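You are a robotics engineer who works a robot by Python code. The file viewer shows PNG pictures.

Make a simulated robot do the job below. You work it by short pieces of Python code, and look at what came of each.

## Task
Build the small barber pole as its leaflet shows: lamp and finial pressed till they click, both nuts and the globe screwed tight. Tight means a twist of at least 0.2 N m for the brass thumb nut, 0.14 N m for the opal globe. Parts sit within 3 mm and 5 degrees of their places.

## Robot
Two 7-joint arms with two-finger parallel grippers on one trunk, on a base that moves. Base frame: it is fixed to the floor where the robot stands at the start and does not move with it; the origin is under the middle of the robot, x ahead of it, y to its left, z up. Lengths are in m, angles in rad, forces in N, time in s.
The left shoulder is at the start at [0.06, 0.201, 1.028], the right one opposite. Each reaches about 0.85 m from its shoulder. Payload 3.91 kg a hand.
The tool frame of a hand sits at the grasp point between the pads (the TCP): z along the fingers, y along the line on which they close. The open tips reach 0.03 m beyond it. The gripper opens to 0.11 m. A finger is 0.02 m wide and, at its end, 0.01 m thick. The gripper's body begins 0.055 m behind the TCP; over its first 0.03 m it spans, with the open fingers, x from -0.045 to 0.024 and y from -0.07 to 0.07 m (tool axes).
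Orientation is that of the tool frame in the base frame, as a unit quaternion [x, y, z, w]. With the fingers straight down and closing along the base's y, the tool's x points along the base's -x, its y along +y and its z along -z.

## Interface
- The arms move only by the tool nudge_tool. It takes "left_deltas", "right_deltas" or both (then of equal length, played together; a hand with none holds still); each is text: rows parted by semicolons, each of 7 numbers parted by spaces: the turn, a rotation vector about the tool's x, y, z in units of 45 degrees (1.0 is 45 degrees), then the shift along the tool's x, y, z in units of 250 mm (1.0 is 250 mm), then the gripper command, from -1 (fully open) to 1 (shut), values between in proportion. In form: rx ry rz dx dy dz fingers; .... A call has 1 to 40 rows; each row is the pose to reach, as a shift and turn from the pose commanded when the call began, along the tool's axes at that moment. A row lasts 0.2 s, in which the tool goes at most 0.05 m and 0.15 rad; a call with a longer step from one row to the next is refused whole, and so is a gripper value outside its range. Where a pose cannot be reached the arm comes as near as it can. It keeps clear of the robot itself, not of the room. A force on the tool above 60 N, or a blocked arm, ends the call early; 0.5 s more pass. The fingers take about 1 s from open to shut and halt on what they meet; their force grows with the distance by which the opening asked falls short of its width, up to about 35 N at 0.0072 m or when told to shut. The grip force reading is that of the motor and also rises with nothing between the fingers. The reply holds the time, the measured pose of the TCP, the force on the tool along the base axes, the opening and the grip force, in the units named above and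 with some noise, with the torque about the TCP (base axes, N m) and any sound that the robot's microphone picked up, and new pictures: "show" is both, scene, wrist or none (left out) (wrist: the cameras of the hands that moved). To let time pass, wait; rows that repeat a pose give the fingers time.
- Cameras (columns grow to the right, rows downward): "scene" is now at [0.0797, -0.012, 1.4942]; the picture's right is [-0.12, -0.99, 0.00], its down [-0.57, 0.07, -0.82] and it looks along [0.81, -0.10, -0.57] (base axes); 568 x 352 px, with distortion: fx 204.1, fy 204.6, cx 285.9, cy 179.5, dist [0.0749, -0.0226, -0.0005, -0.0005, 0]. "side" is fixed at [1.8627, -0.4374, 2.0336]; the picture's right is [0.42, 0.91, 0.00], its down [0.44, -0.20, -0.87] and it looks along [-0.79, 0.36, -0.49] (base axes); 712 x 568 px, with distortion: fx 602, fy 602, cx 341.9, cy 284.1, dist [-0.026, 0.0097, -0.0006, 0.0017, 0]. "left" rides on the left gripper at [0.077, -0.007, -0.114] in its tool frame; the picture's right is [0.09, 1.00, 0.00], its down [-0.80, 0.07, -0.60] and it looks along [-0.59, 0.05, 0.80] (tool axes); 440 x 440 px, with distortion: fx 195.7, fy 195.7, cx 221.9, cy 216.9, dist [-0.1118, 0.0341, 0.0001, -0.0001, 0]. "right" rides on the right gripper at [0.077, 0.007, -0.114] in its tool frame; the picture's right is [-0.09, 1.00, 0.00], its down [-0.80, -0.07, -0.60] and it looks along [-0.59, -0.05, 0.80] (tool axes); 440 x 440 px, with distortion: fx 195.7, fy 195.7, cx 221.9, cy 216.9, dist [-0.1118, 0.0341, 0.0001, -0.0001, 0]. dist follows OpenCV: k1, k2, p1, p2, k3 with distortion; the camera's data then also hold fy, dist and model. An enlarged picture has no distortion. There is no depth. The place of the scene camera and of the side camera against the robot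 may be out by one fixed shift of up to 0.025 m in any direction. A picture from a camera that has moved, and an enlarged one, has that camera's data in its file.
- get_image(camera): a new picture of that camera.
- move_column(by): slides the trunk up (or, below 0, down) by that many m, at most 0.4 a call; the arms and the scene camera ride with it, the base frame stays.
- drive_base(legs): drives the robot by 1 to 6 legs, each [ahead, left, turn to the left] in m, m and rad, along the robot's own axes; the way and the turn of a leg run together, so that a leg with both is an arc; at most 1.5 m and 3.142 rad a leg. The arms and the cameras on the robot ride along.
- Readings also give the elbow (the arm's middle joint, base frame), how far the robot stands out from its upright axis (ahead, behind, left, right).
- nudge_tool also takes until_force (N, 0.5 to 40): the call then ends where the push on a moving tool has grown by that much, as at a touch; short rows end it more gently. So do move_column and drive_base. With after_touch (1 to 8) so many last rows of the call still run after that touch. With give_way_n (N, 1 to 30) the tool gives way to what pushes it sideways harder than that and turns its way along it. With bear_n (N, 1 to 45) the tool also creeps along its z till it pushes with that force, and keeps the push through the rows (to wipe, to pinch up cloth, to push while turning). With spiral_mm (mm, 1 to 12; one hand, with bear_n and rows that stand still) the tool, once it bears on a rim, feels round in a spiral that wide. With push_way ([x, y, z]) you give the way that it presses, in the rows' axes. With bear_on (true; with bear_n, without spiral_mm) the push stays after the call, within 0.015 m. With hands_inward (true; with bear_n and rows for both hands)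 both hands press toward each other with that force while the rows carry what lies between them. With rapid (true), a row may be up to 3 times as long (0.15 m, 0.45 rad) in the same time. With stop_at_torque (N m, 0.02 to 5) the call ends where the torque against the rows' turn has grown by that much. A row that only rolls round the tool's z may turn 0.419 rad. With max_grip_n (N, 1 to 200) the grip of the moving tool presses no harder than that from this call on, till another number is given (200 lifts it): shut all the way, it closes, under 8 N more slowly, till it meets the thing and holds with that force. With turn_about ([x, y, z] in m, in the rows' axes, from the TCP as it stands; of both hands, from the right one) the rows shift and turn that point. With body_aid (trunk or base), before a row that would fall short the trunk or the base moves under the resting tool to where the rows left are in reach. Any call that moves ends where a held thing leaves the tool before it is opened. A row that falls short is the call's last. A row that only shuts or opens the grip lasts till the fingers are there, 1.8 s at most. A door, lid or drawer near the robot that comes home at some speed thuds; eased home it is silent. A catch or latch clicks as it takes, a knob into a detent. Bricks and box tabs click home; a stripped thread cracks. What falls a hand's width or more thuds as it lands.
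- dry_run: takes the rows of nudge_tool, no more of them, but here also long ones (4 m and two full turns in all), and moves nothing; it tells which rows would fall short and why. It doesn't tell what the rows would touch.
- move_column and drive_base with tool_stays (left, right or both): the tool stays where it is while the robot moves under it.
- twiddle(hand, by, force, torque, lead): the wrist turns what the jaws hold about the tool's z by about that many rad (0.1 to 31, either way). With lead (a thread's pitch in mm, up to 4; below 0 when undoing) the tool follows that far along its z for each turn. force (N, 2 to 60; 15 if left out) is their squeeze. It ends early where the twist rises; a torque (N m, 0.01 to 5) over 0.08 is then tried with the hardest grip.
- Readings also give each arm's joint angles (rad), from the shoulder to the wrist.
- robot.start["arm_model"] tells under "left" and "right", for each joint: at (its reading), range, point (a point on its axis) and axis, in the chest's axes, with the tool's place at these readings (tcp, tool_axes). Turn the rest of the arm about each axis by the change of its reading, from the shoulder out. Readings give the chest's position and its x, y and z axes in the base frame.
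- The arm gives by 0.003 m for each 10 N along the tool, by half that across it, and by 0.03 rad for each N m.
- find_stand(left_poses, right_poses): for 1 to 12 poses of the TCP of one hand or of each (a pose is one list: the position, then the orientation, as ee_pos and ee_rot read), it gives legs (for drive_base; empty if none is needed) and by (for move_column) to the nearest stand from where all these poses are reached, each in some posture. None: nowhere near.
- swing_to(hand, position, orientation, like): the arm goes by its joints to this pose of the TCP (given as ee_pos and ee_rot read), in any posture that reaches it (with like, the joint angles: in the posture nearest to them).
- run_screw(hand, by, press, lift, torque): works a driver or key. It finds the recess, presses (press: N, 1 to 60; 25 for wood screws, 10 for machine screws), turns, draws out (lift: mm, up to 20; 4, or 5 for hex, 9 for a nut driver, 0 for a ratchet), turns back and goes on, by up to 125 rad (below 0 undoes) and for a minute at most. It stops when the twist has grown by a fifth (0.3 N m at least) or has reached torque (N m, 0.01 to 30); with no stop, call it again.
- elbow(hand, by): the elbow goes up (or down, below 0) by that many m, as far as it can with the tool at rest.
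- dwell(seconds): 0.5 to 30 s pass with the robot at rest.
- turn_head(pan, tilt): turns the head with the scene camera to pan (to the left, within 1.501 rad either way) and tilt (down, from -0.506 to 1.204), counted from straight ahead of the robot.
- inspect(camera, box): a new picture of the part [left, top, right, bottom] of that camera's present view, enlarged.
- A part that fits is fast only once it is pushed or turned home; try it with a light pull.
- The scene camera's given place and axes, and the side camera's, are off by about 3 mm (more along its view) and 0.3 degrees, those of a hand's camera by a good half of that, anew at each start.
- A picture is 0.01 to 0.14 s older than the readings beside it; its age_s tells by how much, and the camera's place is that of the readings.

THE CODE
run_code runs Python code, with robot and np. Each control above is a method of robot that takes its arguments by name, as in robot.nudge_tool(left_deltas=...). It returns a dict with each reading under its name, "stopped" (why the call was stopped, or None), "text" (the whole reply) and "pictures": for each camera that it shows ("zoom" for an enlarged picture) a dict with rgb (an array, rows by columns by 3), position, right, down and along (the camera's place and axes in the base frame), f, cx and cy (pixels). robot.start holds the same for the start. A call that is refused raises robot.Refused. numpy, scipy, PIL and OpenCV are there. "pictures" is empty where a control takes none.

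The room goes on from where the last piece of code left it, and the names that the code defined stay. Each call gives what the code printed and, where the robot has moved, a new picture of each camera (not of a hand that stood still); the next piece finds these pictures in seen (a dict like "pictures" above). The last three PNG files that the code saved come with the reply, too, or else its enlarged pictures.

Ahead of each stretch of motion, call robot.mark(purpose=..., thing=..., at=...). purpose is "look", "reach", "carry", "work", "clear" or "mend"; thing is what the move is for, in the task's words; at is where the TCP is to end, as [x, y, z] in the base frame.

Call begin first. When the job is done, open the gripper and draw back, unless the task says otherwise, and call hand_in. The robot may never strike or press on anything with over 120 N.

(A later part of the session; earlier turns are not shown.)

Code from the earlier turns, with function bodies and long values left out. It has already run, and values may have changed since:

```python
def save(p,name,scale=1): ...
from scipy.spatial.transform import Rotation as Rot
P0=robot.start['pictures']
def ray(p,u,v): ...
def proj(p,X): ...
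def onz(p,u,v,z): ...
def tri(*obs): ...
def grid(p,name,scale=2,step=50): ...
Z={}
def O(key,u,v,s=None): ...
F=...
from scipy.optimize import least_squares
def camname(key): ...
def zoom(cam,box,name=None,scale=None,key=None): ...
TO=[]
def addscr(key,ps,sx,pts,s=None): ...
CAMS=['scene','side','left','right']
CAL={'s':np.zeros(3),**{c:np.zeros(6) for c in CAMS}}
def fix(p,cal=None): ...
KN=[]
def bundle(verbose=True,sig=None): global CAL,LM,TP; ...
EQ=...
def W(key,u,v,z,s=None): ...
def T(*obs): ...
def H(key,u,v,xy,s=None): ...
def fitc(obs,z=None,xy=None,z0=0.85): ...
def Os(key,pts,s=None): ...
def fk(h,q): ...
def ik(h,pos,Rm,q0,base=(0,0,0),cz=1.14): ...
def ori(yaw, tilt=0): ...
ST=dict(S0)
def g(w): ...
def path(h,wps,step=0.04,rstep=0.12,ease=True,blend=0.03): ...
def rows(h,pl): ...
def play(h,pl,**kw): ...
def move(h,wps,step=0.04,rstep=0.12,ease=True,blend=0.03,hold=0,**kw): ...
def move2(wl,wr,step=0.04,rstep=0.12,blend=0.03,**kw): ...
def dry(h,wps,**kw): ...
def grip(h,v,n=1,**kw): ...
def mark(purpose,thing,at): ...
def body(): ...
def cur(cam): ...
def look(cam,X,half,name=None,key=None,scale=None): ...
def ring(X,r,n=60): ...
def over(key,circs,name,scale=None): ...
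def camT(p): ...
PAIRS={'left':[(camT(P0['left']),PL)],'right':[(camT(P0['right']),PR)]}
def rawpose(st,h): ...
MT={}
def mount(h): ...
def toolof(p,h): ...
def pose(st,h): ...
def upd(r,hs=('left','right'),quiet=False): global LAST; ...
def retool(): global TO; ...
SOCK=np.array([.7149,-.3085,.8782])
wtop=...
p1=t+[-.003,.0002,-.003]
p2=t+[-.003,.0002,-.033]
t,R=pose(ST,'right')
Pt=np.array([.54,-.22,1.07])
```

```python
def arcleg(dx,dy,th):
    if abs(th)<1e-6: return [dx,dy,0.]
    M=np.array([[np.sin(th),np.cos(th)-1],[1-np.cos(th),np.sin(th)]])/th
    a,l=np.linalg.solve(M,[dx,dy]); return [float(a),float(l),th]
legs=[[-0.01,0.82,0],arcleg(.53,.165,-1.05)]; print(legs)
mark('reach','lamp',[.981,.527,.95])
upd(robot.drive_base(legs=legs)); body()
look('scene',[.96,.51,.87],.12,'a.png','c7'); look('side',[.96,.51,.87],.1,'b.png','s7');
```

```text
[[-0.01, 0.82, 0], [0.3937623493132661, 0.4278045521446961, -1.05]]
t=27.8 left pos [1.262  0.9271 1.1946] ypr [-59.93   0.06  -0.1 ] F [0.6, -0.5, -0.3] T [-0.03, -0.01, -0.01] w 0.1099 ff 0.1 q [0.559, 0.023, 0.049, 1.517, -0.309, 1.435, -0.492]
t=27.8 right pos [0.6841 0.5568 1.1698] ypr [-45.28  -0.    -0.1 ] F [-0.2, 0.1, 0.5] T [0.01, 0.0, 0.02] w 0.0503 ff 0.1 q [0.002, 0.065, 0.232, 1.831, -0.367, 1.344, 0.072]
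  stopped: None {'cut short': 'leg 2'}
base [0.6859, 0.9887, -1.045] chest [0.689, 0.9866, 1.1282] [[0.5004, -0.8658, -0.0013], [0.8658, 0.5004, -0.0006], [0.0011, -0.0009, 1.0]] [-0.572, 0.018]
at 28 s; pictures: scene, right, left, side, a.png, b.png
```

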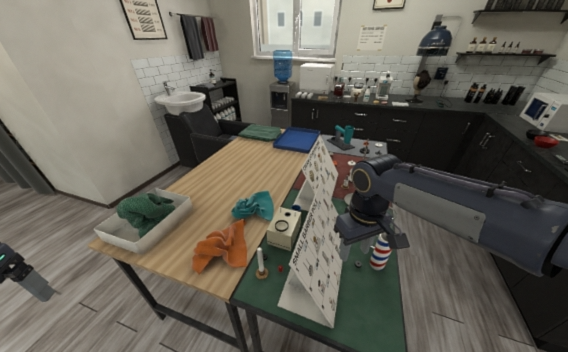

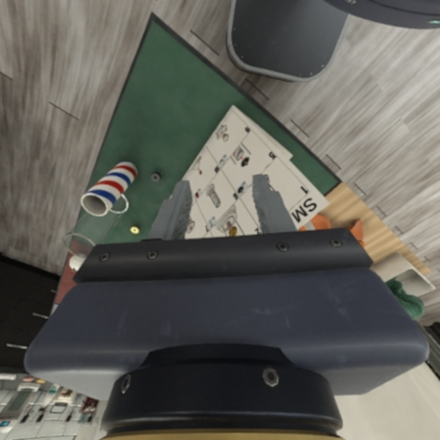

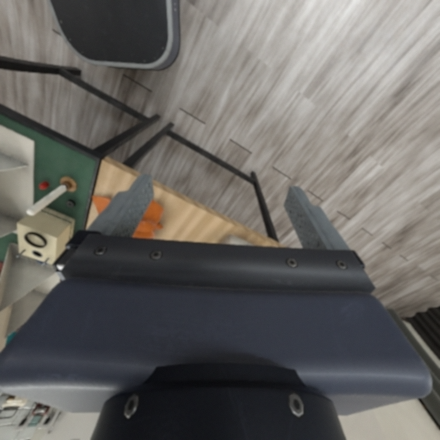

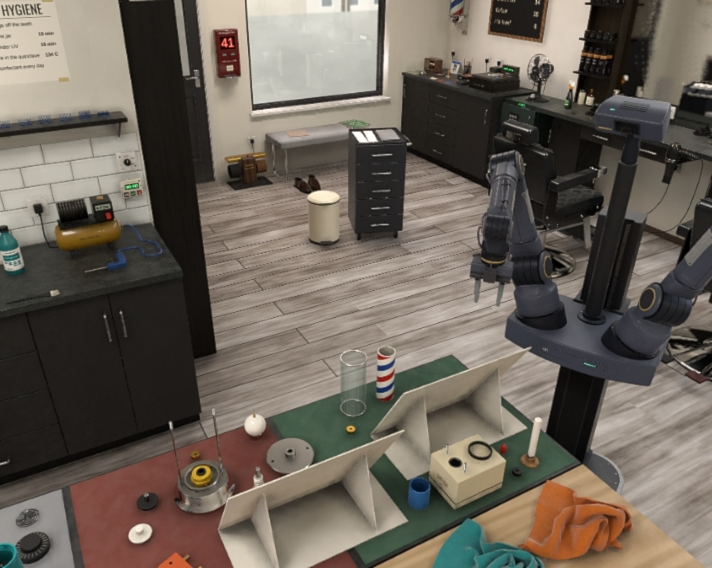

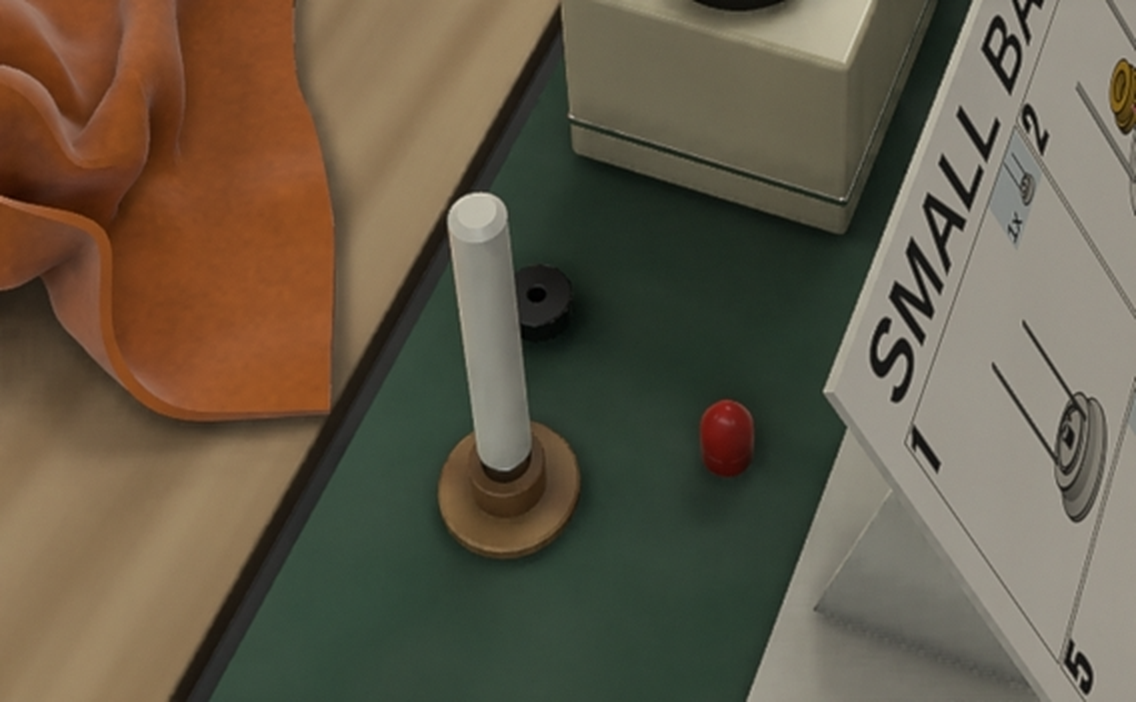

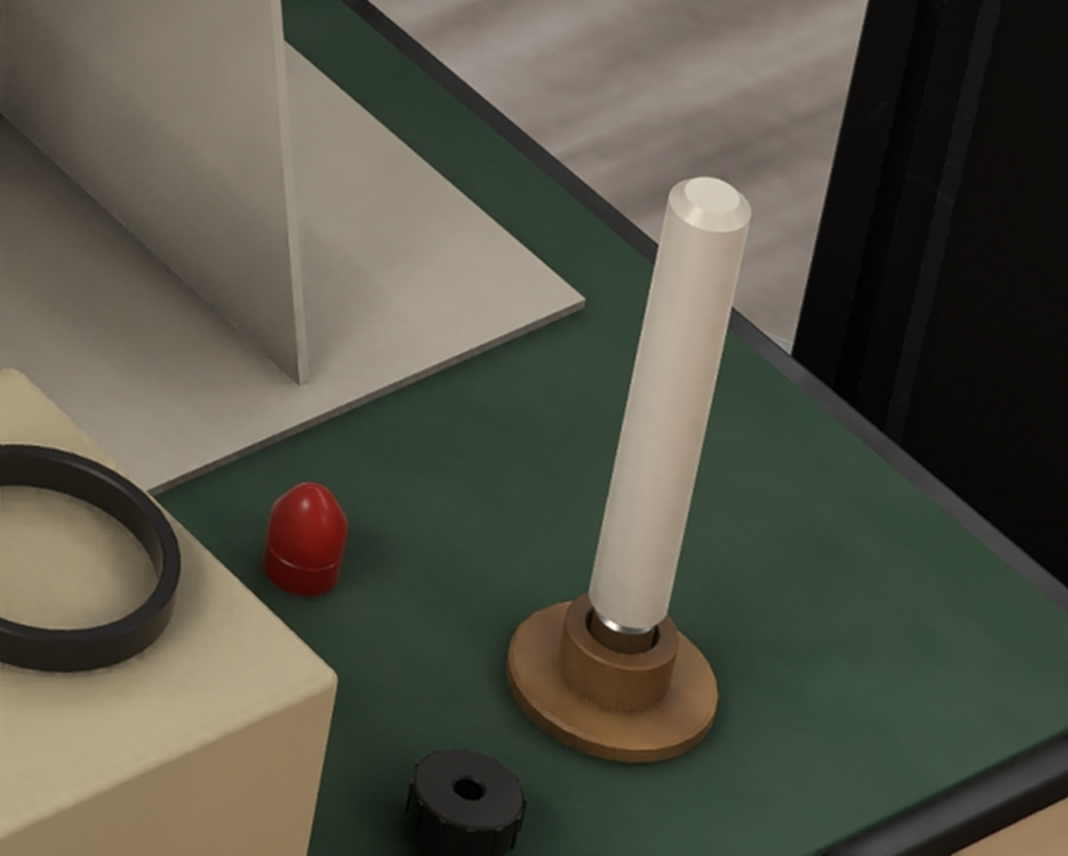

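```python
print(LAST['text'][-700:]); print(LAST['text'][:200])
look('left',[.96,.51,.87],.1,'a.png','l7');
look('scene',[.96,.50,.82],.06,'b.png','c7b');
```

```text
.023, 0.049, 1.517, -0.309, 1.435, -0.492]
left_elbow: [0.9982, 1.0921, 1.4439]
right_ee_pos: [0.6834, 0.5568, 1.1691]
right_ee_rot: [0.384, 0.923, 0.0, -0.001]
right_force: [-0.2, 0.1, 0.5]
right_ft_torque: [0.01, 0.0, 0.02]
right_gripper_width: 0.0503
right_finger_force: 0.1
right_joint angles: [0.002, 0.065, 0.232, 1.831, -0.367, 1.344, 0.072]
right_elbow: [0.4532, 0.7554, 1.4461]
trunk travel left (down, up): [-0.572, 0.018]
robot x, y, heading: [0.6859, 0.9887, -1.045]
stands out: [0.419, 0.287, 0.538, 0.386]
chest position: [0.689, 0.9866, 1.1282]
chest axes: [[0.5004, -0.8658, -0.0013], [0.8658, 0.5004, -0.0006], [0.0011, -0.0009, 1.0]]
head pan, tilt: [-0.119, 0.609]
cut short: leg 2
t: 27.8
left_ee_pos: [1.2622, 0.9272, 1.1956]
left_ee_rot: [0.5, 0.866, 0.0, -0.001]
left_force: [0.6, -0.5, -0.3]
left_ft_torque: [-0.03, -0.01, -0.01]
left_gripper_width: 0.1099
left_finger_force: 0
at 28 s; pictures: a.png, b.png
```

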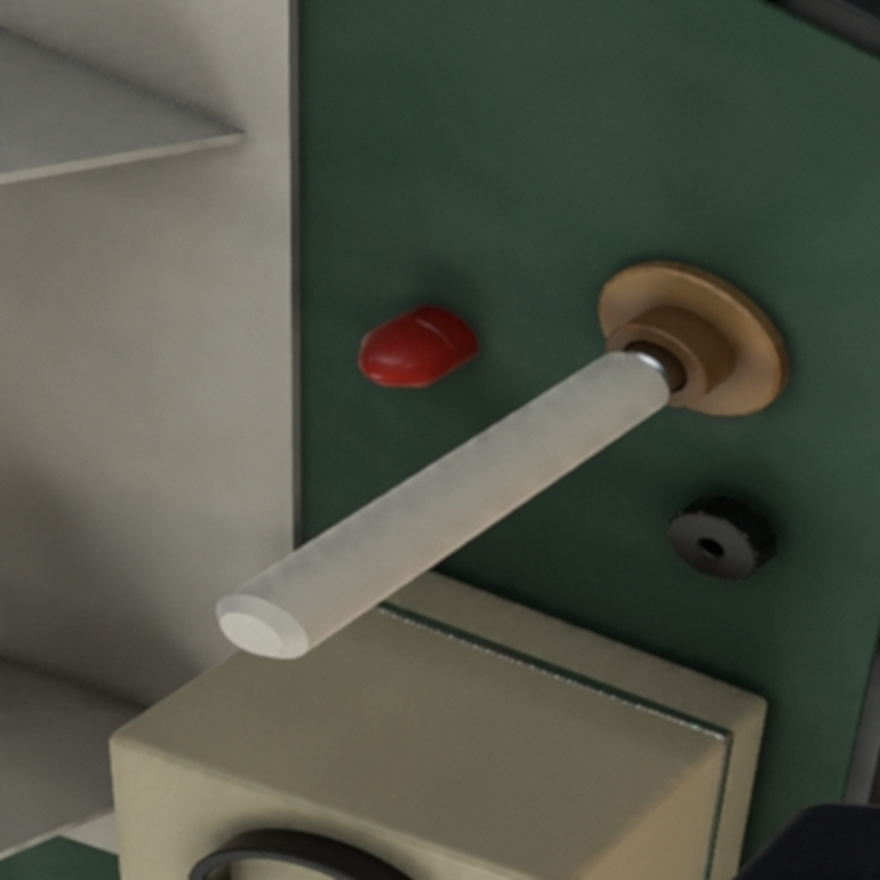

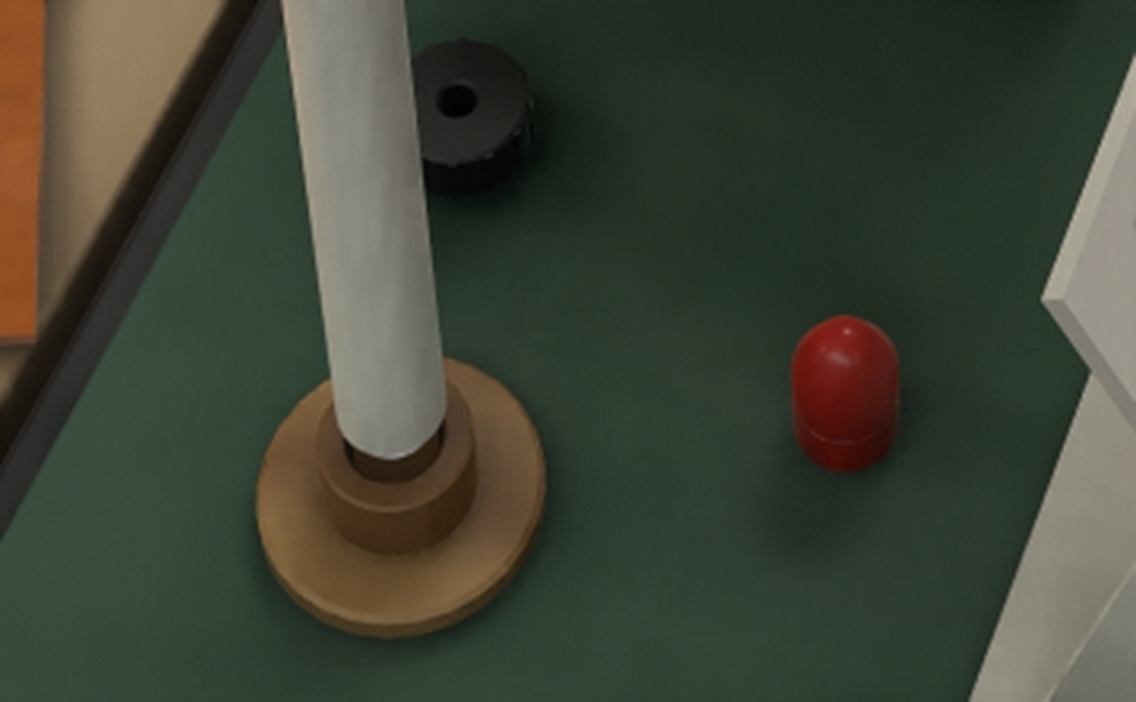

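```python
N={'lamp_top':[O('s7',712,194),O('c7',477,211),O('l7',250,632)],
'nutK':[O('s7',469,789),O('c7b',456,99),O('l7',711,547)],
'rib':[O('s7',302,384),O('c7',815,610),O('l7',245,135)],
'fin_top':[O('s7',313,487),O('c7b',846,330),O('l7',363,362)],
'boxc':[O('s7',10,370),O('c7',846,68),O('l7',113,738)],
'leafTL':[O('s_leaf',978,158),O('c7',826,391)]}
for k,o in N.items(): print(k,*T(*o), T(o[0],o[-1]))
F.update({k:N[k] for k in('lamp_top','nutK','rib')})
F['socket']+= [O('r5',441,445),O('s5',528,425)]
F['cap_pin'].append(O('c6',867,535)); F['plate_hR'].append(O('c6',85.5,636.5))
bundle(2)
```

```text
lamp_top [0.9814 0.5255 0.9567] [0.0025 0.002  0.0012] (array([0.9829, 0.5261, 0.9576]), array([0.0015, 0.0015]))
nutK [1.0036 0.4626 0.8181] [0.0028 0.0021 0.0018] (array([1.0052, 0.4628, 0.8195]), array([0.0019, 0.0019]))
rib [0.8689 0.5222 0.8045] [0.0027 0.0021 0.0021] (array([0.871 , 0.5219, 0.8062]), array([0.0018, 0.0018]))
fin_top [0.9175 0.4835 0.8287] [0.0031 0.0018 0.0018] (array([0.9181, 0.4846, 0.8288]), array([0.0023, 0.0023]))
boxc [0.9146 0.3877 0.9012] [0.0026 0.002  0.0015] (array([0.9162, 0.388 , 0.9021]), array([0.0017, 0.0017]))
leafTL [0.8334 0.6034 1.0657] [0.0008 0.0008] (array([0.8334, 0.6034, 1.0657]), array([0.0008, 0.0008]))
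nutR s_base [-0.3  0.1] [-0.2  0.1]
nutR c_mid [-0.1  0.1] [-0.   0.1]
nutR r_mid [ 0.3 -0. ] [ 0.2 -0. ]
globe_c s_mid [0.4 0. ] [0.2 0. ]
globe_c c_mid [ 0.4 -0.7] [ 0.3 -0.4]
globe_c r_mid [-0.  -0.8] [-0.  -0.5]
globe_tip s_mid [-0.4  0.2] [-0.2  0.1]
globe_tip c_mid [0.4 0.8] [0.3 0.5]
globe_tip r_mid [1.  0.9] [0.5 0.5]
plate_hub s_mid [0.4 0.4] [0.2 0.2]
plate_hub c_mid [-0.2  0.6] [-0.1  0.4]
plate_hub l_left [-0.7  0.4] [-1.3  0.7]
plate_hL s_mid [0.2 0.2] [0.1 0.1]
plate_hL c_mid [0.1 0. ] [0.1 0. ]
plate_hL l_left [-0.5 -0.4] [-0.9 -0.7]
plate_hL c1_wheel [-0.3 -0.2] [-0.1 -0.1]
plate_hR s_mid [0.2 0.4] [0.1 0.2]
plate_hR c_mid [-0.1  0.2] [-0.1  0.1]
plate_hR l_left [-0.6  0. ] [-1.1  0. ]
plate_hR c1_base [-0.   0.2] [-0.   0.2]
plate_hR c6 [-0.2 -0.2] [-0.2 -0.2]
nutL s_left [-0.2  0.3] [-0.1  0.2]
nutL c_left [0.  0.2] [0.  0.2]
nutL c1_wheel [ 0.4 -0.2] [ 0.2 -0.1]
nutL r2_nut [0.9 0.5] [0.2 0.1]
wheel s_left [-0.5  0.2] [-0.3  0.1]
wheel c_left [-0.1 -0. ] [-0.1 -0. ]
wheel c1_wheel [-0.4 -0.1] [-0.2 -0. ]
glass_bot s_left [ 0.1 -0.5] [ 0.1 -0.3]
glass_bot c_left [-0.3  0. ] [-0.3  0. ]
glass_bot r_left [-0.7  0.1] [-0.5  0.1]
glass_top s_left [ 0.1 -0.1] [ 0.1 -0.1]
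glass_top c_left [-0.1  0.2] [-0.   0.1]
drum_top s_left [ 0.3 -0.2] [ 0.2 -0.2]
drum_top c_left [0.3 0.1] [0.2 0.1]
redcorner c_mid [-0.2 -0.1] [-0.1 -0.1]
redcorner r_mid [-0.2 -0.1] [-0.1 -0.1]
greencorner s_mid [0.4 1.4] [0.2 0.7]
greencorner r_mid [ 0.9 -0.4] [ 0.6 -0.2]
greencorner l_left [-1.3  0.1] [-2.1  0.2]
cap_pin s_base [0.7 0.1] [0.4 0.1]
cap_pin c_rh [ 0.4 -0. ] [ 0.3 -0. ]
cap_pin c1_base [0.3 0.3] [0.3 0.3]
cap_pin c6 [-0.  -0.4] [-0.  -0.4]
socket s_base [ 0.3 -0.2] [ 0.2 -0.1]
socket r1_base [-0.1 -0.2] [-0.1 -0.1]
socket r5 [-1.5  0.2] [-0.3  0.1]
socket s5 [1. 0.] [0.3 0. ]
pinion s_base [0.3 0. ] [0.2 0. ]
pinion r1_base [-0.2  0.1] [-0.1  0. ]
pinion c1_base [0.2 0.1] [0.2 0.1]
rodR s_base [0.2 0.1] [0.1 0. ]
rodR c1_base [ 0.2 -0. ] [ 0.2 -0. ]
lamp_top s7 [-0.4 -0.5] [-0.1 -0.2]
lamp_top c7 [-0.1  1.2] [-0.1  0.8]
lamp_top l7 [0.2 0.8] [0.2 0.5]
nutK s7 [-1.  -1.5] [-0.4 -0.6]
nutK c7b [-0.3 -0.2] [-0.1 -0.1]
nutK l7 [ 1.4 -0.3] [ 1.1 -0.2]
rib s7 [-0.4 -1.2] [-0.2 -0.5]
rib c7 [ 0.1 -0.8] [ 0.1 -0.6]
rib l7 [ 0.9 -0.7] [ 0.7 -0.6]
tool o r_self [-0.1 -0.3]
tool i r_self [-0.1 -0.3]
tool i r_self [-0.   0.4]
tool o r_self [-0.1  0.3]
tool o l_self [0.3 0.2]
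tool i l_self [-0.3  0.4]
tool i l_self [-0.2 -0.4]
tool o l_self [-0.1 -0.3]
tool i c_rh [-0.4 -0.1]
tool o c_rh [ 0.1 -0.2]
tool o s_rh [-1.3 -0.4]
tool i s_rh [-1.4 -0.6]
tool i s_rh [-1.2 -0.5]
tool o s_rh [-0.7 -0.3]
tool o s_lh [1.  0.7]
tool i s_lh [1.  0.7]
tool o s_lh [1.3 0.9]
tool t s_lh [1.  1.2]
tool t s_lh [0.8 1. ]
tool t s_rh [-0.2 -0.6]
tool t s_rh [-0.8 -1.2]
tool t c_rh [-1.3  0.1]
tool t c_rh [ 0.6 -0.5]
tool t r_self [-0.5  0.2]
tool t r_self [0.5 0.2]
tool t l_self [-0.   0.4]
tool t l_self [ 1.1 -0.6]
cost 42.475286575982054 {'s': array([-0.0055, -0.0056, -0.0026]), 'scene': array([-0.0039,  0.0027,  0.001 , -0.0068, -0.0004, -0.0007]), 'side': array([-0.0007, -0.0032,  0.0021, -0.003 ,  0.002 ,  0.0003]), 'left': array([ 0.0008, -0.0011,  0.0011, -0.0004, -0.0002,  0.003 ]), 'right': array([-0.0001,  0.0017, -0.0017,  0.0008, -0.0003,  0.0022])} [ 0.0227  0.0461  0.0253 -0.0645  0.009   0.0606  0.0298]
nutR [ 0.586  -0.3025  0.818 ] [0.5 0.4 0.8]
globe_c [ 0.5729 -0.1232  0.8449] [0.5 0.3 0.8]
globe_tip [ 0.5723 -0.1232  0.8838] [0.5 0.3 0.8]
plate_hub [ 0.6961 -0.064   0.8306] [0.6 0.4 0.8]
plate_hL [ 0.6931 -0.0122  0.817 ] [0.5 0.3 0.8]
plate_hR [ 0.6994 -0.1161  0.817 ] [0.5 0.3 0.8]
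nutL [0.6738 0.1308 0.8179] [0.4 0.4 0.7]
wheel [0.7486 0.0963 0.8237] [0.5 0.4 0.8]
glass_bot [0.5801 0.1839 0.8046] [0.5 0.5 0.8]
glass_top [0.5803 0.1836 0.9906] [0.5 0.5 0.8]
drum_top [0.5685 0.2996 0.9717] [0.6 0.6 0.8]
redcorner [ 0.5167 -0.0794  0.8014] [0.6 0.4 0.9]
greencorner [ 0.5156 -0.0583  0.8014] [0.5 0.4 0.9]
cap_pin [ 0.6942 -0.4481  0.8376] [0.6 0.4 0.9]
socket [ 0.7142 -0.3084  0.8785] [0.4 0.2 0.6]
pinion [ 0.7456 -0.3064  0.8614] [0.5 0.3 0.8]
rodR [ 0.7166 -0.36    1.0653] [0.6 0.4 0.8]
lamp_top [0.9827 0.5262 0.9583] [0.5 0.6 0.8]
nutK [1.0053 0.4634 0.8201] [0.5 0.7 0.9]
rib [0.8711 0.5227 0.8063] [0.6 0.6 0.9]
at 28 s; pictures: none, as the robot has not moved
```

```python
STAND={}
for k,p in Z.items():
    p['stand']=2 if k in('c7','c7b','l7') else (1 if k[1].isdigit() else 0)
for k in P0: P0[k]['stand']=0
NOW=2
_zoom=zoom
def zoom(cam,box,name=None,scale=None,key=None):
    z=_zoom(cam,box,name,scale,key); z['stand']=NOW; return z
def cur(cam):
    p=robot.get_image(camera=cam)['pictures'][cam]; p['cam']=cam; p['stand']=NOW; return p
def fix(p,cal=None):
    cal=cal or CAL
    c=p['cam']; e=cal[c]
    if 'R' not in p: p['R']=camT(p)[1]
    R=p['R']; R2=R@Rot.from_rotvec(e[3:]).as_matrix()
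    pos=np.array(p['position'])+R@e[:3]+(cal['s'] if c in('scene','side') else 0)
    if c!='side' and p.get('stand',0) in cal.get('st',{}):
        d=cal['st'][p['stand']]; Rz=Rot.from_rotvec([0,0,d[2]]).as_matrix(); c0=np.array([.8,0,0])
        pos=Rz@(pos-c0)+c0+[d[0],d[1],0]; R2=Rz@R2
    q=dict(p); q['position']=pos; q['right'],q['down'],q['along']=R2.T
    return q
def bundle(verbose=True,sst=(.002,.002),sscene=1,sside=1,show=None):
    global CAL,LM,TP
    names=list(F); X0=np.array([tri(*F[n])[0] for n in names]); ns=NOW
    x0=np.r_[np.zeros(27),[.023,.046,.025,-.0645,.009,.06,.03],np.zeros(3*ns),X0.ravel()]; n0=34+3*ns
    def un(x): return {'s':x[:3],**{c:x[3+6*i:9+6*i] for i,c in enumerate(CAMS)},'st':{i+1:x[34+3*i:37+3*i] for i in range(ns)}},x[27:34],dict(zip(names,x[n0:].reshape(-1,3)))
    def res(x,show=False):
        cal,tp,L=un(x); r=[cal['s']/.015]; cache={}
        def fx(p):
            if id(p) not in cache: cache[id(p)]=fix(p,cal)
            return cache[id(p)]
        for c in CAMS:
            k=1 if c in('scene','side') else .55; kp={'scene':sscene,'side':sside}.get(c,1)
            r.append(cal[c]/(k*np.array([.002*kp,.002*kp,.004*kp,.0035,.0035,.0035])))
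        for d in cal['st'].values(): r.append(d/[sst[0],sst[0],sst[1]])
        r.append((tp[4:]-[.009,.0605,.0297])/[.001,.001,.0005])
        for n in names:
            for p,u,v in F[n]:
                q=fx(p); dist=np.linalg.norm(L[n]-q['position']); s=np.hypot(0.4,0.0002*p['f']/dist)
                e=(proj(q,L[n])-[u,v]); r.append(e/s)
                if show and np.abs(e/s).max()>1.5: print(n,p.get('key'),e.round(1),(e*dist/p['f']*1000).round(1))
        for (p,u,v),(t,R),kind,sx,sy,s in TO:
            X={'o':[sx*tp[0],sy*tp[1],tp[3]],'i':[sx*tp[0],sy*tp[2],tp[3]],'t':[sx*tp[4],sy*tp[5],tp[6]]}[kind]
            q=fx(p); W=t+R@X; dist=np.linalg.norm(W-q['position']); s=np.hypot(s,0.0002*p['f']/dist)
            e=proj(q,W)-[u,v]; r.append(e/s)
            if show and np.abs(e/s).max()>1.5: print('tool',kind,p.get('key'),e.round(1))
        for n,a,v,s in KN: r.append([(L[n][a]-v)/s])
        for n,m,a,v,s in EQ: r.append([(L[n][a]-L[m][a]-v)/s])
        return np.concatenate(r)
    o=least_squares(res,x0,x_scale=.001,loss='soft_l1',f_scale=2)
    CAL,TP,LM=un(o.x)
    if verbose>1: res(o.x,True)
    if verbose:
        print('cost',round(o.cost,1),CAL,TP)
        for n in (names if show is None else show): print(' ',n,LM[n])
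print({h:(MT[h][0],len(PAIRS[h])) for h in MT}); retool()
F['globe_tip']=F['globe_tip'][:2]
sh=['lamp_top','socket','nutL']
bundle(2,sst=(1e-5,1e-5),show=sh); bundle(2,sst=(1e-5,1e-5),sscene=8,sside=8,show=sh); bundle(2,sst=(.003,.003),show=sh)
```

```text
{'left': (array([ 0.077 , -0.0067, -0.1147]), 10), 'right': (array([ 0.0774,  0.0068, -0.1146]), 11)}
greencorner s_mid [0.1 1.3] [0.1 0.7]
greencorner r_mid [ 1.  -0.2] [ 0.6 -0.2]
greencorner l_left [-1.1  0.1] [-1.8  0.2]
lamp_top c7 [-0.   1.3] [-0.   0.8]
nutK s7 [-0.8 -1.1] [-0.3 -0.4]
nutK l7 [ 1.1 -0.2] [ 0.9 -0.2]
tool o s_rh [-1.9 -0.5]
tool i s_rh [-1.9 -0.8]
tool i s_rh [-1.5 -0.7]
tool i s_lh [1.3 1. ]
tool o s_lh [1.8 1.1]
cost 56.6 {'s': array([-0.0061, -0.0054, -0.0032]), 'scene': array([-0.0042,  0.0026,  0.0015, -0.0062, -0.0002, -0.0008]), 'side': array([-0.0004, -0.0035,  0.0034, -0.0032,  0.0019,  0.0003]), 'left': array([ 0.0009, -0.0015,  0.0017, -0.0011, -0.0011,  0.003 ]), 'right': array([ 0.0003,  0.0016, -0.0013,  0.001 , -0.0006,  0.0024]), 'st': {1: array([-0., -0., -0.]), 2: array([ 0.,  0., -0.])}} [ 0.0225  0.0461  0.0253 -0.0644  0.009   0.0606  0.0298]
  lamp_top [0.9824 0.5258 0.9581]
  socket [ 0.714  -0.3079  0.8785]
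  nutL [0.6737 0.1309 0.818 ]
greencorner s_mid [0.1 1.2] [0.1 0.6]
greencorner r_mid [ 0.9 -0.2] [ 0.6 -0.1]
greencorner l_left [-1.   0.1] [-1.5  0.1]
lamp_top c7 [0.1 1.3] [0.1 0.9]
lamp_top l7 [-0.3  0.8] [-0.2  0.5]
nutK s7 [-0.9 -1.3] [-0.3 -0.5]
nutK l7 [ 1.2 -0.2] [ 0.9 -0.1]
rib s7 [-0.2 -1. ] [-0.1 -0.4]
rib c7 [ 0.1 -0.7] [ 0.1 -0.5]
rib l7 [ 0.8 -0.6] [ 0.6 -0.5]
tool o s_rh [-1.8 -0.3]
tool i s_rh [-1.8 -0.6]
tool o s_lh [1.7 0.8]
cost 50.9 {'s': array([-0.0056, -0.0058, -0.0006]), 'scene': array([-0.0048,  0.0051,  0.0023, -0.0058,  0.0001, -0.001 ]), 'side': array([-0.0002, -0.0048,  0.0046, -0.005 ,  0.0019, -0.0002]), 'left': array([ 0.0009, -0.0014,  0.0017, -0.0014, -0.001 ,  0.003 ]), 'right': array([ 0.0003,  0.0016, -0.0013,  0.0008, -0.0007,  0.0023]), 'st': {1: array([ 0., -0., -0.]), 2: array([ 0.,  0., -0.])}} [ 0.0225  0.0461  0.0254 -0.0643  0.0089  0.0606  0.0299]
  lamp_top [0.9828 0.5263 0.9587]
  socket [ 0.7141 -0.3079  0.8785]
  nutL [0.6739 0.131  0.8179]
greencorner r_mid [ 0.9 -0.1] [ 0.6 -0.1]
socket r5 [-2.1  0.4] [-0.5  0.1]
lamp_top c7 [-0.1  0.8] [-0.   0.5]
cost 31.7 {'s': array([-0.0087, -0.0036, -0.0059]), 'scene': array([-0.0031,  0.0002,  0.0021, -0.0045,  0.001 , -0.001 ]), 'side': array([-0.0003, -0.    , -0.0025, -0.0011,  0.0018,  0.0024]), 'left': array([ 0.001 , -0.0018,  0.0016,  0.0005, -0.0022,  0.0007]), 'right': array([ 0.0003,  0.001 , -0.0012, -0.0004, -0.0017,  0.0024]), 'st': {1: array([ 0.0004, -0.0004, -0.0008]), 2: array([0.0039, 0.0024, 0.0003])}} [ 0.0232  0.046   0.0253 -0.0643  0.0095  0.0606  0.0299]
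  lamp_top [0.9839 0.5252 0.9562]
  socket [ 0.7143 -0.3087  0.8781]
  nutL [0.6743 0.1302 0.8178]
at 28 s; pictures: none, as the robot has not moved
```

```python
def rob(X,st=None):
    d=CAL['st'].get(st or NOW,np.zeros(3)); Rz=Rot.from_rotvec([0,0,d[2]]).as_matrix(); c0=np.array([.8,0,0])
    return Rz.T@(np.array(X[:3],float)-c0-[d[0],d[1],0])+c0
L=rob(LM['lamp_top']); print(L)
Rl=ori(-45)
wp=[([.86,.54,1.17],Rl),(L+[0,0,.17],Rl),(L+[0,0,.045],Rl)]
dry('right',wp,blend=.05)
mark('reach','lamp',L-[0,0,.005])
move('right',wp,blend=.05)
look('right',LM['lamp_top']-[0,0,.045],.065,'a.png','r8'); look('side',LM['lamp_top']+[0,0,.04],.08,'b.png','s8');
```

```text
[0.9801 0.5227 0.9562]
12 rows: every row is in reach
t=31.2 right pos [0.9787 0.5228 1.0018] ypr [-45.3    0.03  -0.06] F [-1.1, 0.1, 0.6] T [0.02, -0.01, 0.03] w 0.0503 ff 0.0 q [-0.318, 1.021, 0.248, 1.182, -0.569, 1.187, 0.49]
at 31 s; pictures: scene, right, side, a.png, b.png
```

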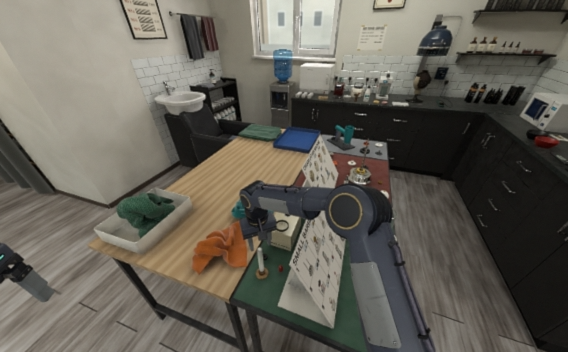

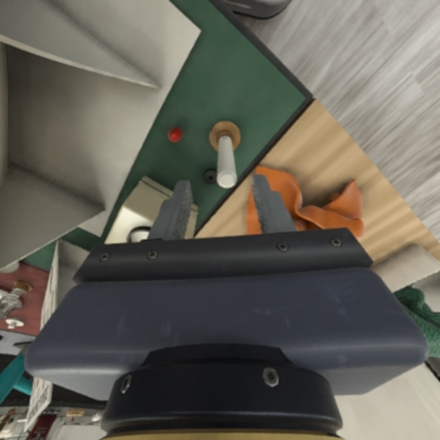

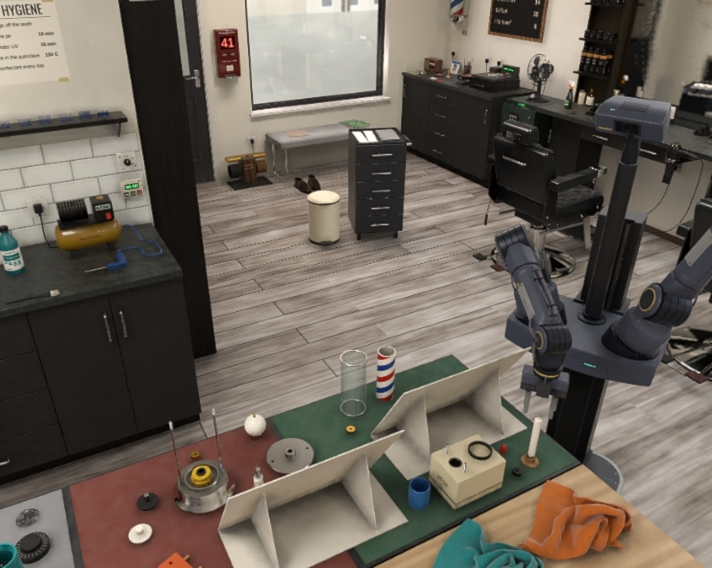

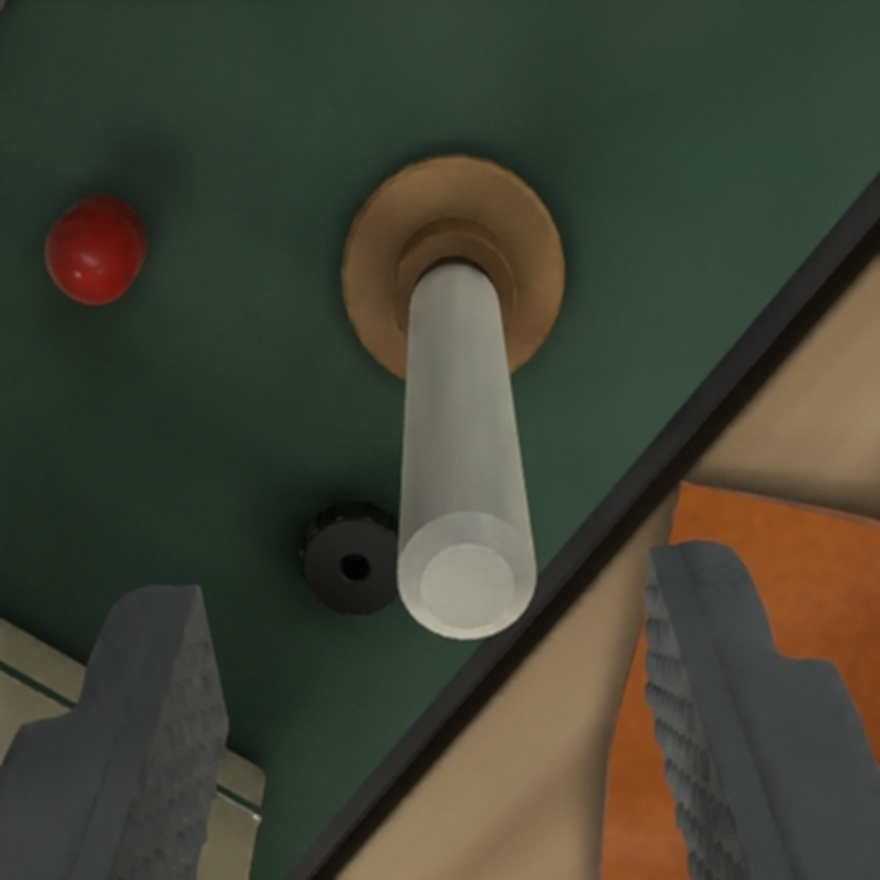

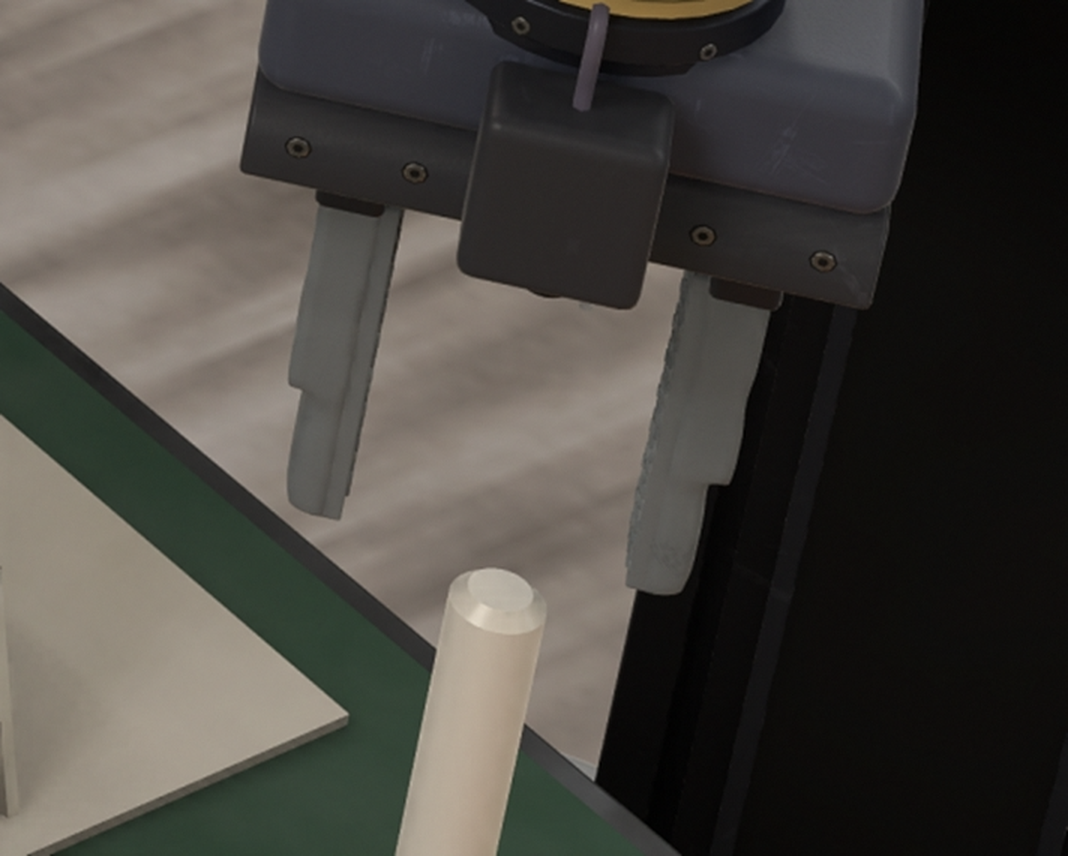

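```python
TO=[(o,(P0['left' if ps[0][1]>0 else 'right'],'left' if ps[0][1]>0 else 'right'),k,sx,sy,s) for o,ps,k,sx,sy,s in TO]
def wld(X,st=None,cal=None):
    cal=cal or CAL; st=NOW if st is None else st
    d=cal['st'].get(st,np.zeros(3)); c,s=np.cos(d[2]),np.sin(d[2]); Rz=np.array([[c,-s,0],[s,c,0],[0,0,1]]); c0=np.array([.8,0,0])
    return Rz@(np.array(X[:3],float)-c0)+c0+[d[0],d[1],0]
def bundle(verbose=True,sst=(.003,.003),sscene=1,sside=1,show=None):
    global CAL,LM,TP
    names=list(F); X0=np.array([tri(*F[n])[0] for n in names]); ns=NOW
    x0=np.r_[np.zeros(27),[.023,.046,.025,-.0645,.009,.06,.03],np.zeros(3*ns),X0.ravel()]; n0=34+3*ns
    TT=[toolof(*ps) for _,ps,*_r in TO]
    def un(x): return {'s':x[:3],**{c:x[3+6*i:9+6*i] for i,c in enumerate(CAMS)},'st':{i+1:x[34+3*i:37+3*i] for i in range(ns)}},x[27:34],dict(zip(names,x[n0:].reshape(-1,3)))
    def res(x,show=False):
        cal,tp,L=un(x); r=[cal['s']/.015]; cache={}
        def fx(p):
            if id(p) not in cache: cache[id(p)]=fix(p,cal)
            return cache[id(p)]
        for c in CAMS:
            k=1 if c in('scene','side') else .55; kp={'scene':sscene,'side':sside}.get(c,1)
            r.append(cal[c]/(k*np.array([.002*kp,.002*kp,.004*kp,.0035,.0035,.0035])))
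        for d in cal['st'].values(): r.append(d/[sst[0],sst[0],sst[1]])
        r.append((tp[4:]-[.009,.0605,.0297])/[.001,.001,.0005])
        for n in names:
            for p,u,v in F[n]:
                q=fx(p); dist=np.linalg.norm(L[n]-q['position']); s=np.hypot(0.4,0.0002*p['f']/dist)
                e=(proj(q,L[n])-[u,v]); r.append(e/s)
                if show and np.abs(e/s).max()>1.5: print(n,p.get('key'),e.round(1),(e*dist/p['f']*1000).round(1))
        for ((p,u,v),ps,kind,sx,sy,s),(t,R) in zip(TO,TT):
            X={'o':[sx*tp[0],sy*tp[1],tp[3]],'i':[sx*tp[0],sy*tp[2],tp[3]],'t':[sx*tp[4],sy*tp[5],tp[6]]}[kind]
            q=fx(p); W=wld(t+R@X,ps[0]['stand'],cal); dist=np.linalg.norm(W-q['position']); s=np.hypot(s,0.0002*p['f']/dist)
            e=proj(q,W)-[u,v]; r.append(e/s)
            if show and np.abs(e/s).max()>1.5: print('tool',kind,p.get('key'),e.round(1))
        for n,a,v,s in KN: r.append([(L[n][a]-v)/s])
        for n,m,a,v,s in EQ: r.append([(L[n][a]-L[m][a]-v)/s])
        return np.concatenate(r)
    o=least_squares(res,x0,x_scale=.001,loss='soft_l1',f_scale=2)
    CAL,TP,LM=un(o.x)
    if verbose>1: res(o.x,True)
    if verbose:
        print('cost',round(o.cost,1),CAL,TP)
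        for n in (names if show is None else show): print(' ',n,LM[n],'rob',rob(LM[n]))
addscr('s8',(Z['r8'],'right'),-1,[(298,147),(414.5,173),(703,235.5),(822.5,261)])
F['lamp_top'].append(O('r8',467,587)); F['nutK'].append(O('r8',355.5,567))
bundle(2,sst=(1e-5,1e-5),show=sh); bundle(2,show=sh)
hold=Os('r8',[(342,275),(365,200),(455,155),(540,195),(566,270),(545,340),(365,345)])+Os('c7b',[(258,490),(290,410),(490,375),(544,470),(500,575),(390,626),(300,592)])+Os('s7',[(508,660),(540,612),(700,655),(717,695),(690,739),(630,753),(550,725)])
print('holder',fitc(hold,z0=.807))
fo=Os('s7',[(265,572),(280,589),(305,596),(328,592),(339,580)])+Os('c7b',[(802,445),(820,465),(845,472),(872,465),(892,443)])+Os('r8',[(68,211),(85,199),(103,196),(122,201),(136,214)])+Os('l7',[(435,307),(460,316),(477,338)])
FIN,_=fitc(fo,z0=.804); print('finial',FIN,_,rob(FIN))
print('fin top',H('s7',313,485,FIN),'shoulder',H('s7',308,523,FIN),'groove',H('s7',304,548,FIN))
```

```text
greencorner s_mid [0.2 1.5] [0.1 0.8]
greencorner r_mid [ 0.9 -0.3] [ 0.6 -0.2]
greencorner l_left [-1.4  0.2] [-2.2  0.3]
lamp_top l7 [0.2 1.2] [0.1 0.8]
nutK s7 [-0.7 -1.4] [-0.3 -0.5]
nutK l7 [ 1.1 -0.6] [ 0.9 -0.5]
rib c7 [ 0.1 -0.9] [ 0.1 -0.6]
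tool i s_rh [-1.6 -1. ]
tool i s_rh [-1.7 -0.8]
cost 57.3 {'s': array([-0.006 , -0.0051, -0.0042]), 'scene': array([-0.0037,  0.0018,  0.001 , -0.0062, -0.0005, -0.0008]), 'side': array([ 0.0004, -0.0023,  0.0024, -0.002 ,  0.0014,  0.0007]), 'left': array([ 0.0008, -0.0014,  0.0017, -0.0008, -0.0007,  0.003 ]), 'right': array([ 0.0003,  0.0015, -0.0012,  0.0007, -0.0005,  0.0021]), 'st': {1: array([-0., -0., -0.]), 2: array([ 0.,  0., -0.])}} [ 0.0227  0.046   0.0253 -0.0646  0.009   0.0606  0.0297]
  lamp_top [0.9826 0.5256 0.958 ] rob [0.9826 0.5256 0.958 ]
  socket [ 0.7142 -0.3079  0.8784] rob [ 0.7142 -0.3079  0.8784]
  nutL [0.6738 0.1309 0.818 ] rob [0.6738 0.1309 0.818 ]
greencorner s_mid [0.2 1.3] [0.1 0.7]
greencorner r_mid [ 0.9 -0.2] [ 0.6 -0.2]
greencorner l_left [-1.1  0.1] [-1.7  0.2]
socket r5 [-2.4  0.3] [-0.6  0.1]
lamp_top l7 [0.3 0.9] [0.2 0.6]
rib c7 [ 0.2 -0.9] [ 0.2 -0.7]
tool i s_rh [-1.4 -0.8]
cost 44.1 {'s': array([-0.006 , -0.005 , -0.0068]), 'scene': array([-0.0036,  0.0006, -0.0008, -0.0053,  0.    , -0.0014]), 'side': array([ 0.0026, -0.0001, -0.0014,  0.0002,  0.0004,  0.0025]), 'left': array([ 0.0008, -0.0017,  0.0013,  0.0004, -0.0006,  0.0016]), 'right': array([ 0.0002,  0.001 , -0.0014, -0.0002, -0.0013,  0.0016]), 'st': {1: array([ 0.0003, -0.0001, -0.0004]), 2: array([ 0.0029, -0.0013, -0.    ])}} [ 0.0234  0.0459  0.0252 -0.0647  0.0095  0.0606  0.0297]
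  lamp_top [0.9851 0.5242 0.9577] rob [0.9822 0.5256 0.9577]
  socket [ 0.7146 -0.3085  0.8778] rob [ 0.7118 -0.3071  0.8778]
  nutL [0.6741 0.1306 0.8174] rob [0.6713 0.132  0.8174]
holder (array([0.9853, 0.5239, 0.8079, 0.0241]), np.float64(0.35))
finial [0.9229 0.4815 0.8042 0.009 ] 0.31 [0.92   0.4829 0.8042]
fin top (np.float64(0.8314110881500631), np.float64(0.0002539376167345489)) shoulder (np.float64(0.8191779582410768), np.float64(0.00010856814974833352)) groove (np.float64(0.8110291176356892), np.float64(0.00018644850611440183))
at 31 s; pictures: none, as the robot has not moved
```

```python
L=np.array([.9823,.5256,.9578])
mark('reach','lamp',L-[0,0,.005])
move('right',[(L+[0,0,.03],Rl),(L-[0,0,.005],Rl,g(.036))],step=.018,blend=.005)
look('right',wld(L)-[0,0,.03],.04,'a.png','r9')
t,R=pose(ST,'right'); print('err',t-L)
grip('right',1,max_grip_n=25)
t,R=pose(ST,'right'); LG=(t,R)
look('right',wld(L)-[0,0,.05],.07,'b.png','r9b')
if .014<ST['right_gripper_width']<.021:
    mark('carry','lamp',[.7145,-.3085,1.0])
    move('right',[(t+[0,0,.05],R)],step=.012)
    look('side',wld(L)-[0,0,.05],.09,'c.png','s9')
```

```text
t=32.4 right pos [0.9841 0.5268 0.9515] ypr [-44.76   0.23   0.09] F [0.3, -0.3, 0.0] T [0.0, 0.0, -0.03] w 0.0366 ff 0.1 q [-0.309, 1.101, 0.223, 1.199, -0.588, 1.091, 0.501]
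err [ 0.0018  0.0012 -0.0063]
t=33.8 right pos [0.9823 0.5265 0.9517] ypr [-44.76  -0.15   0.03] F [0.4, 0.8, 1.9] T [0.03, -0.03, -0.04] w 0.0169 ff 22.3 q [-0.309, 1.098, 0.222, 1.204, -0.59, 1.082, 0.503]
  stopped: None {'left_mean force': [-0.05, 0.03, -0.01], 'right_mean force': [-0.27, 0.01, 0.2]}
t=35.3 right pos [0.9837 0.5262 1.0015] ypr [-44.7   -0.09   0.11] F [0.0, 0.0, -0.9] T [-0.01, 0.01, 0.0] w 0.0169 ff 22.5 q [-0.332, 1.023, 0.237, 1.178, -0.557, 1.183, 0.483]
at 35 s; pictures: scene, right, side, a.png, b.png, c.png
```

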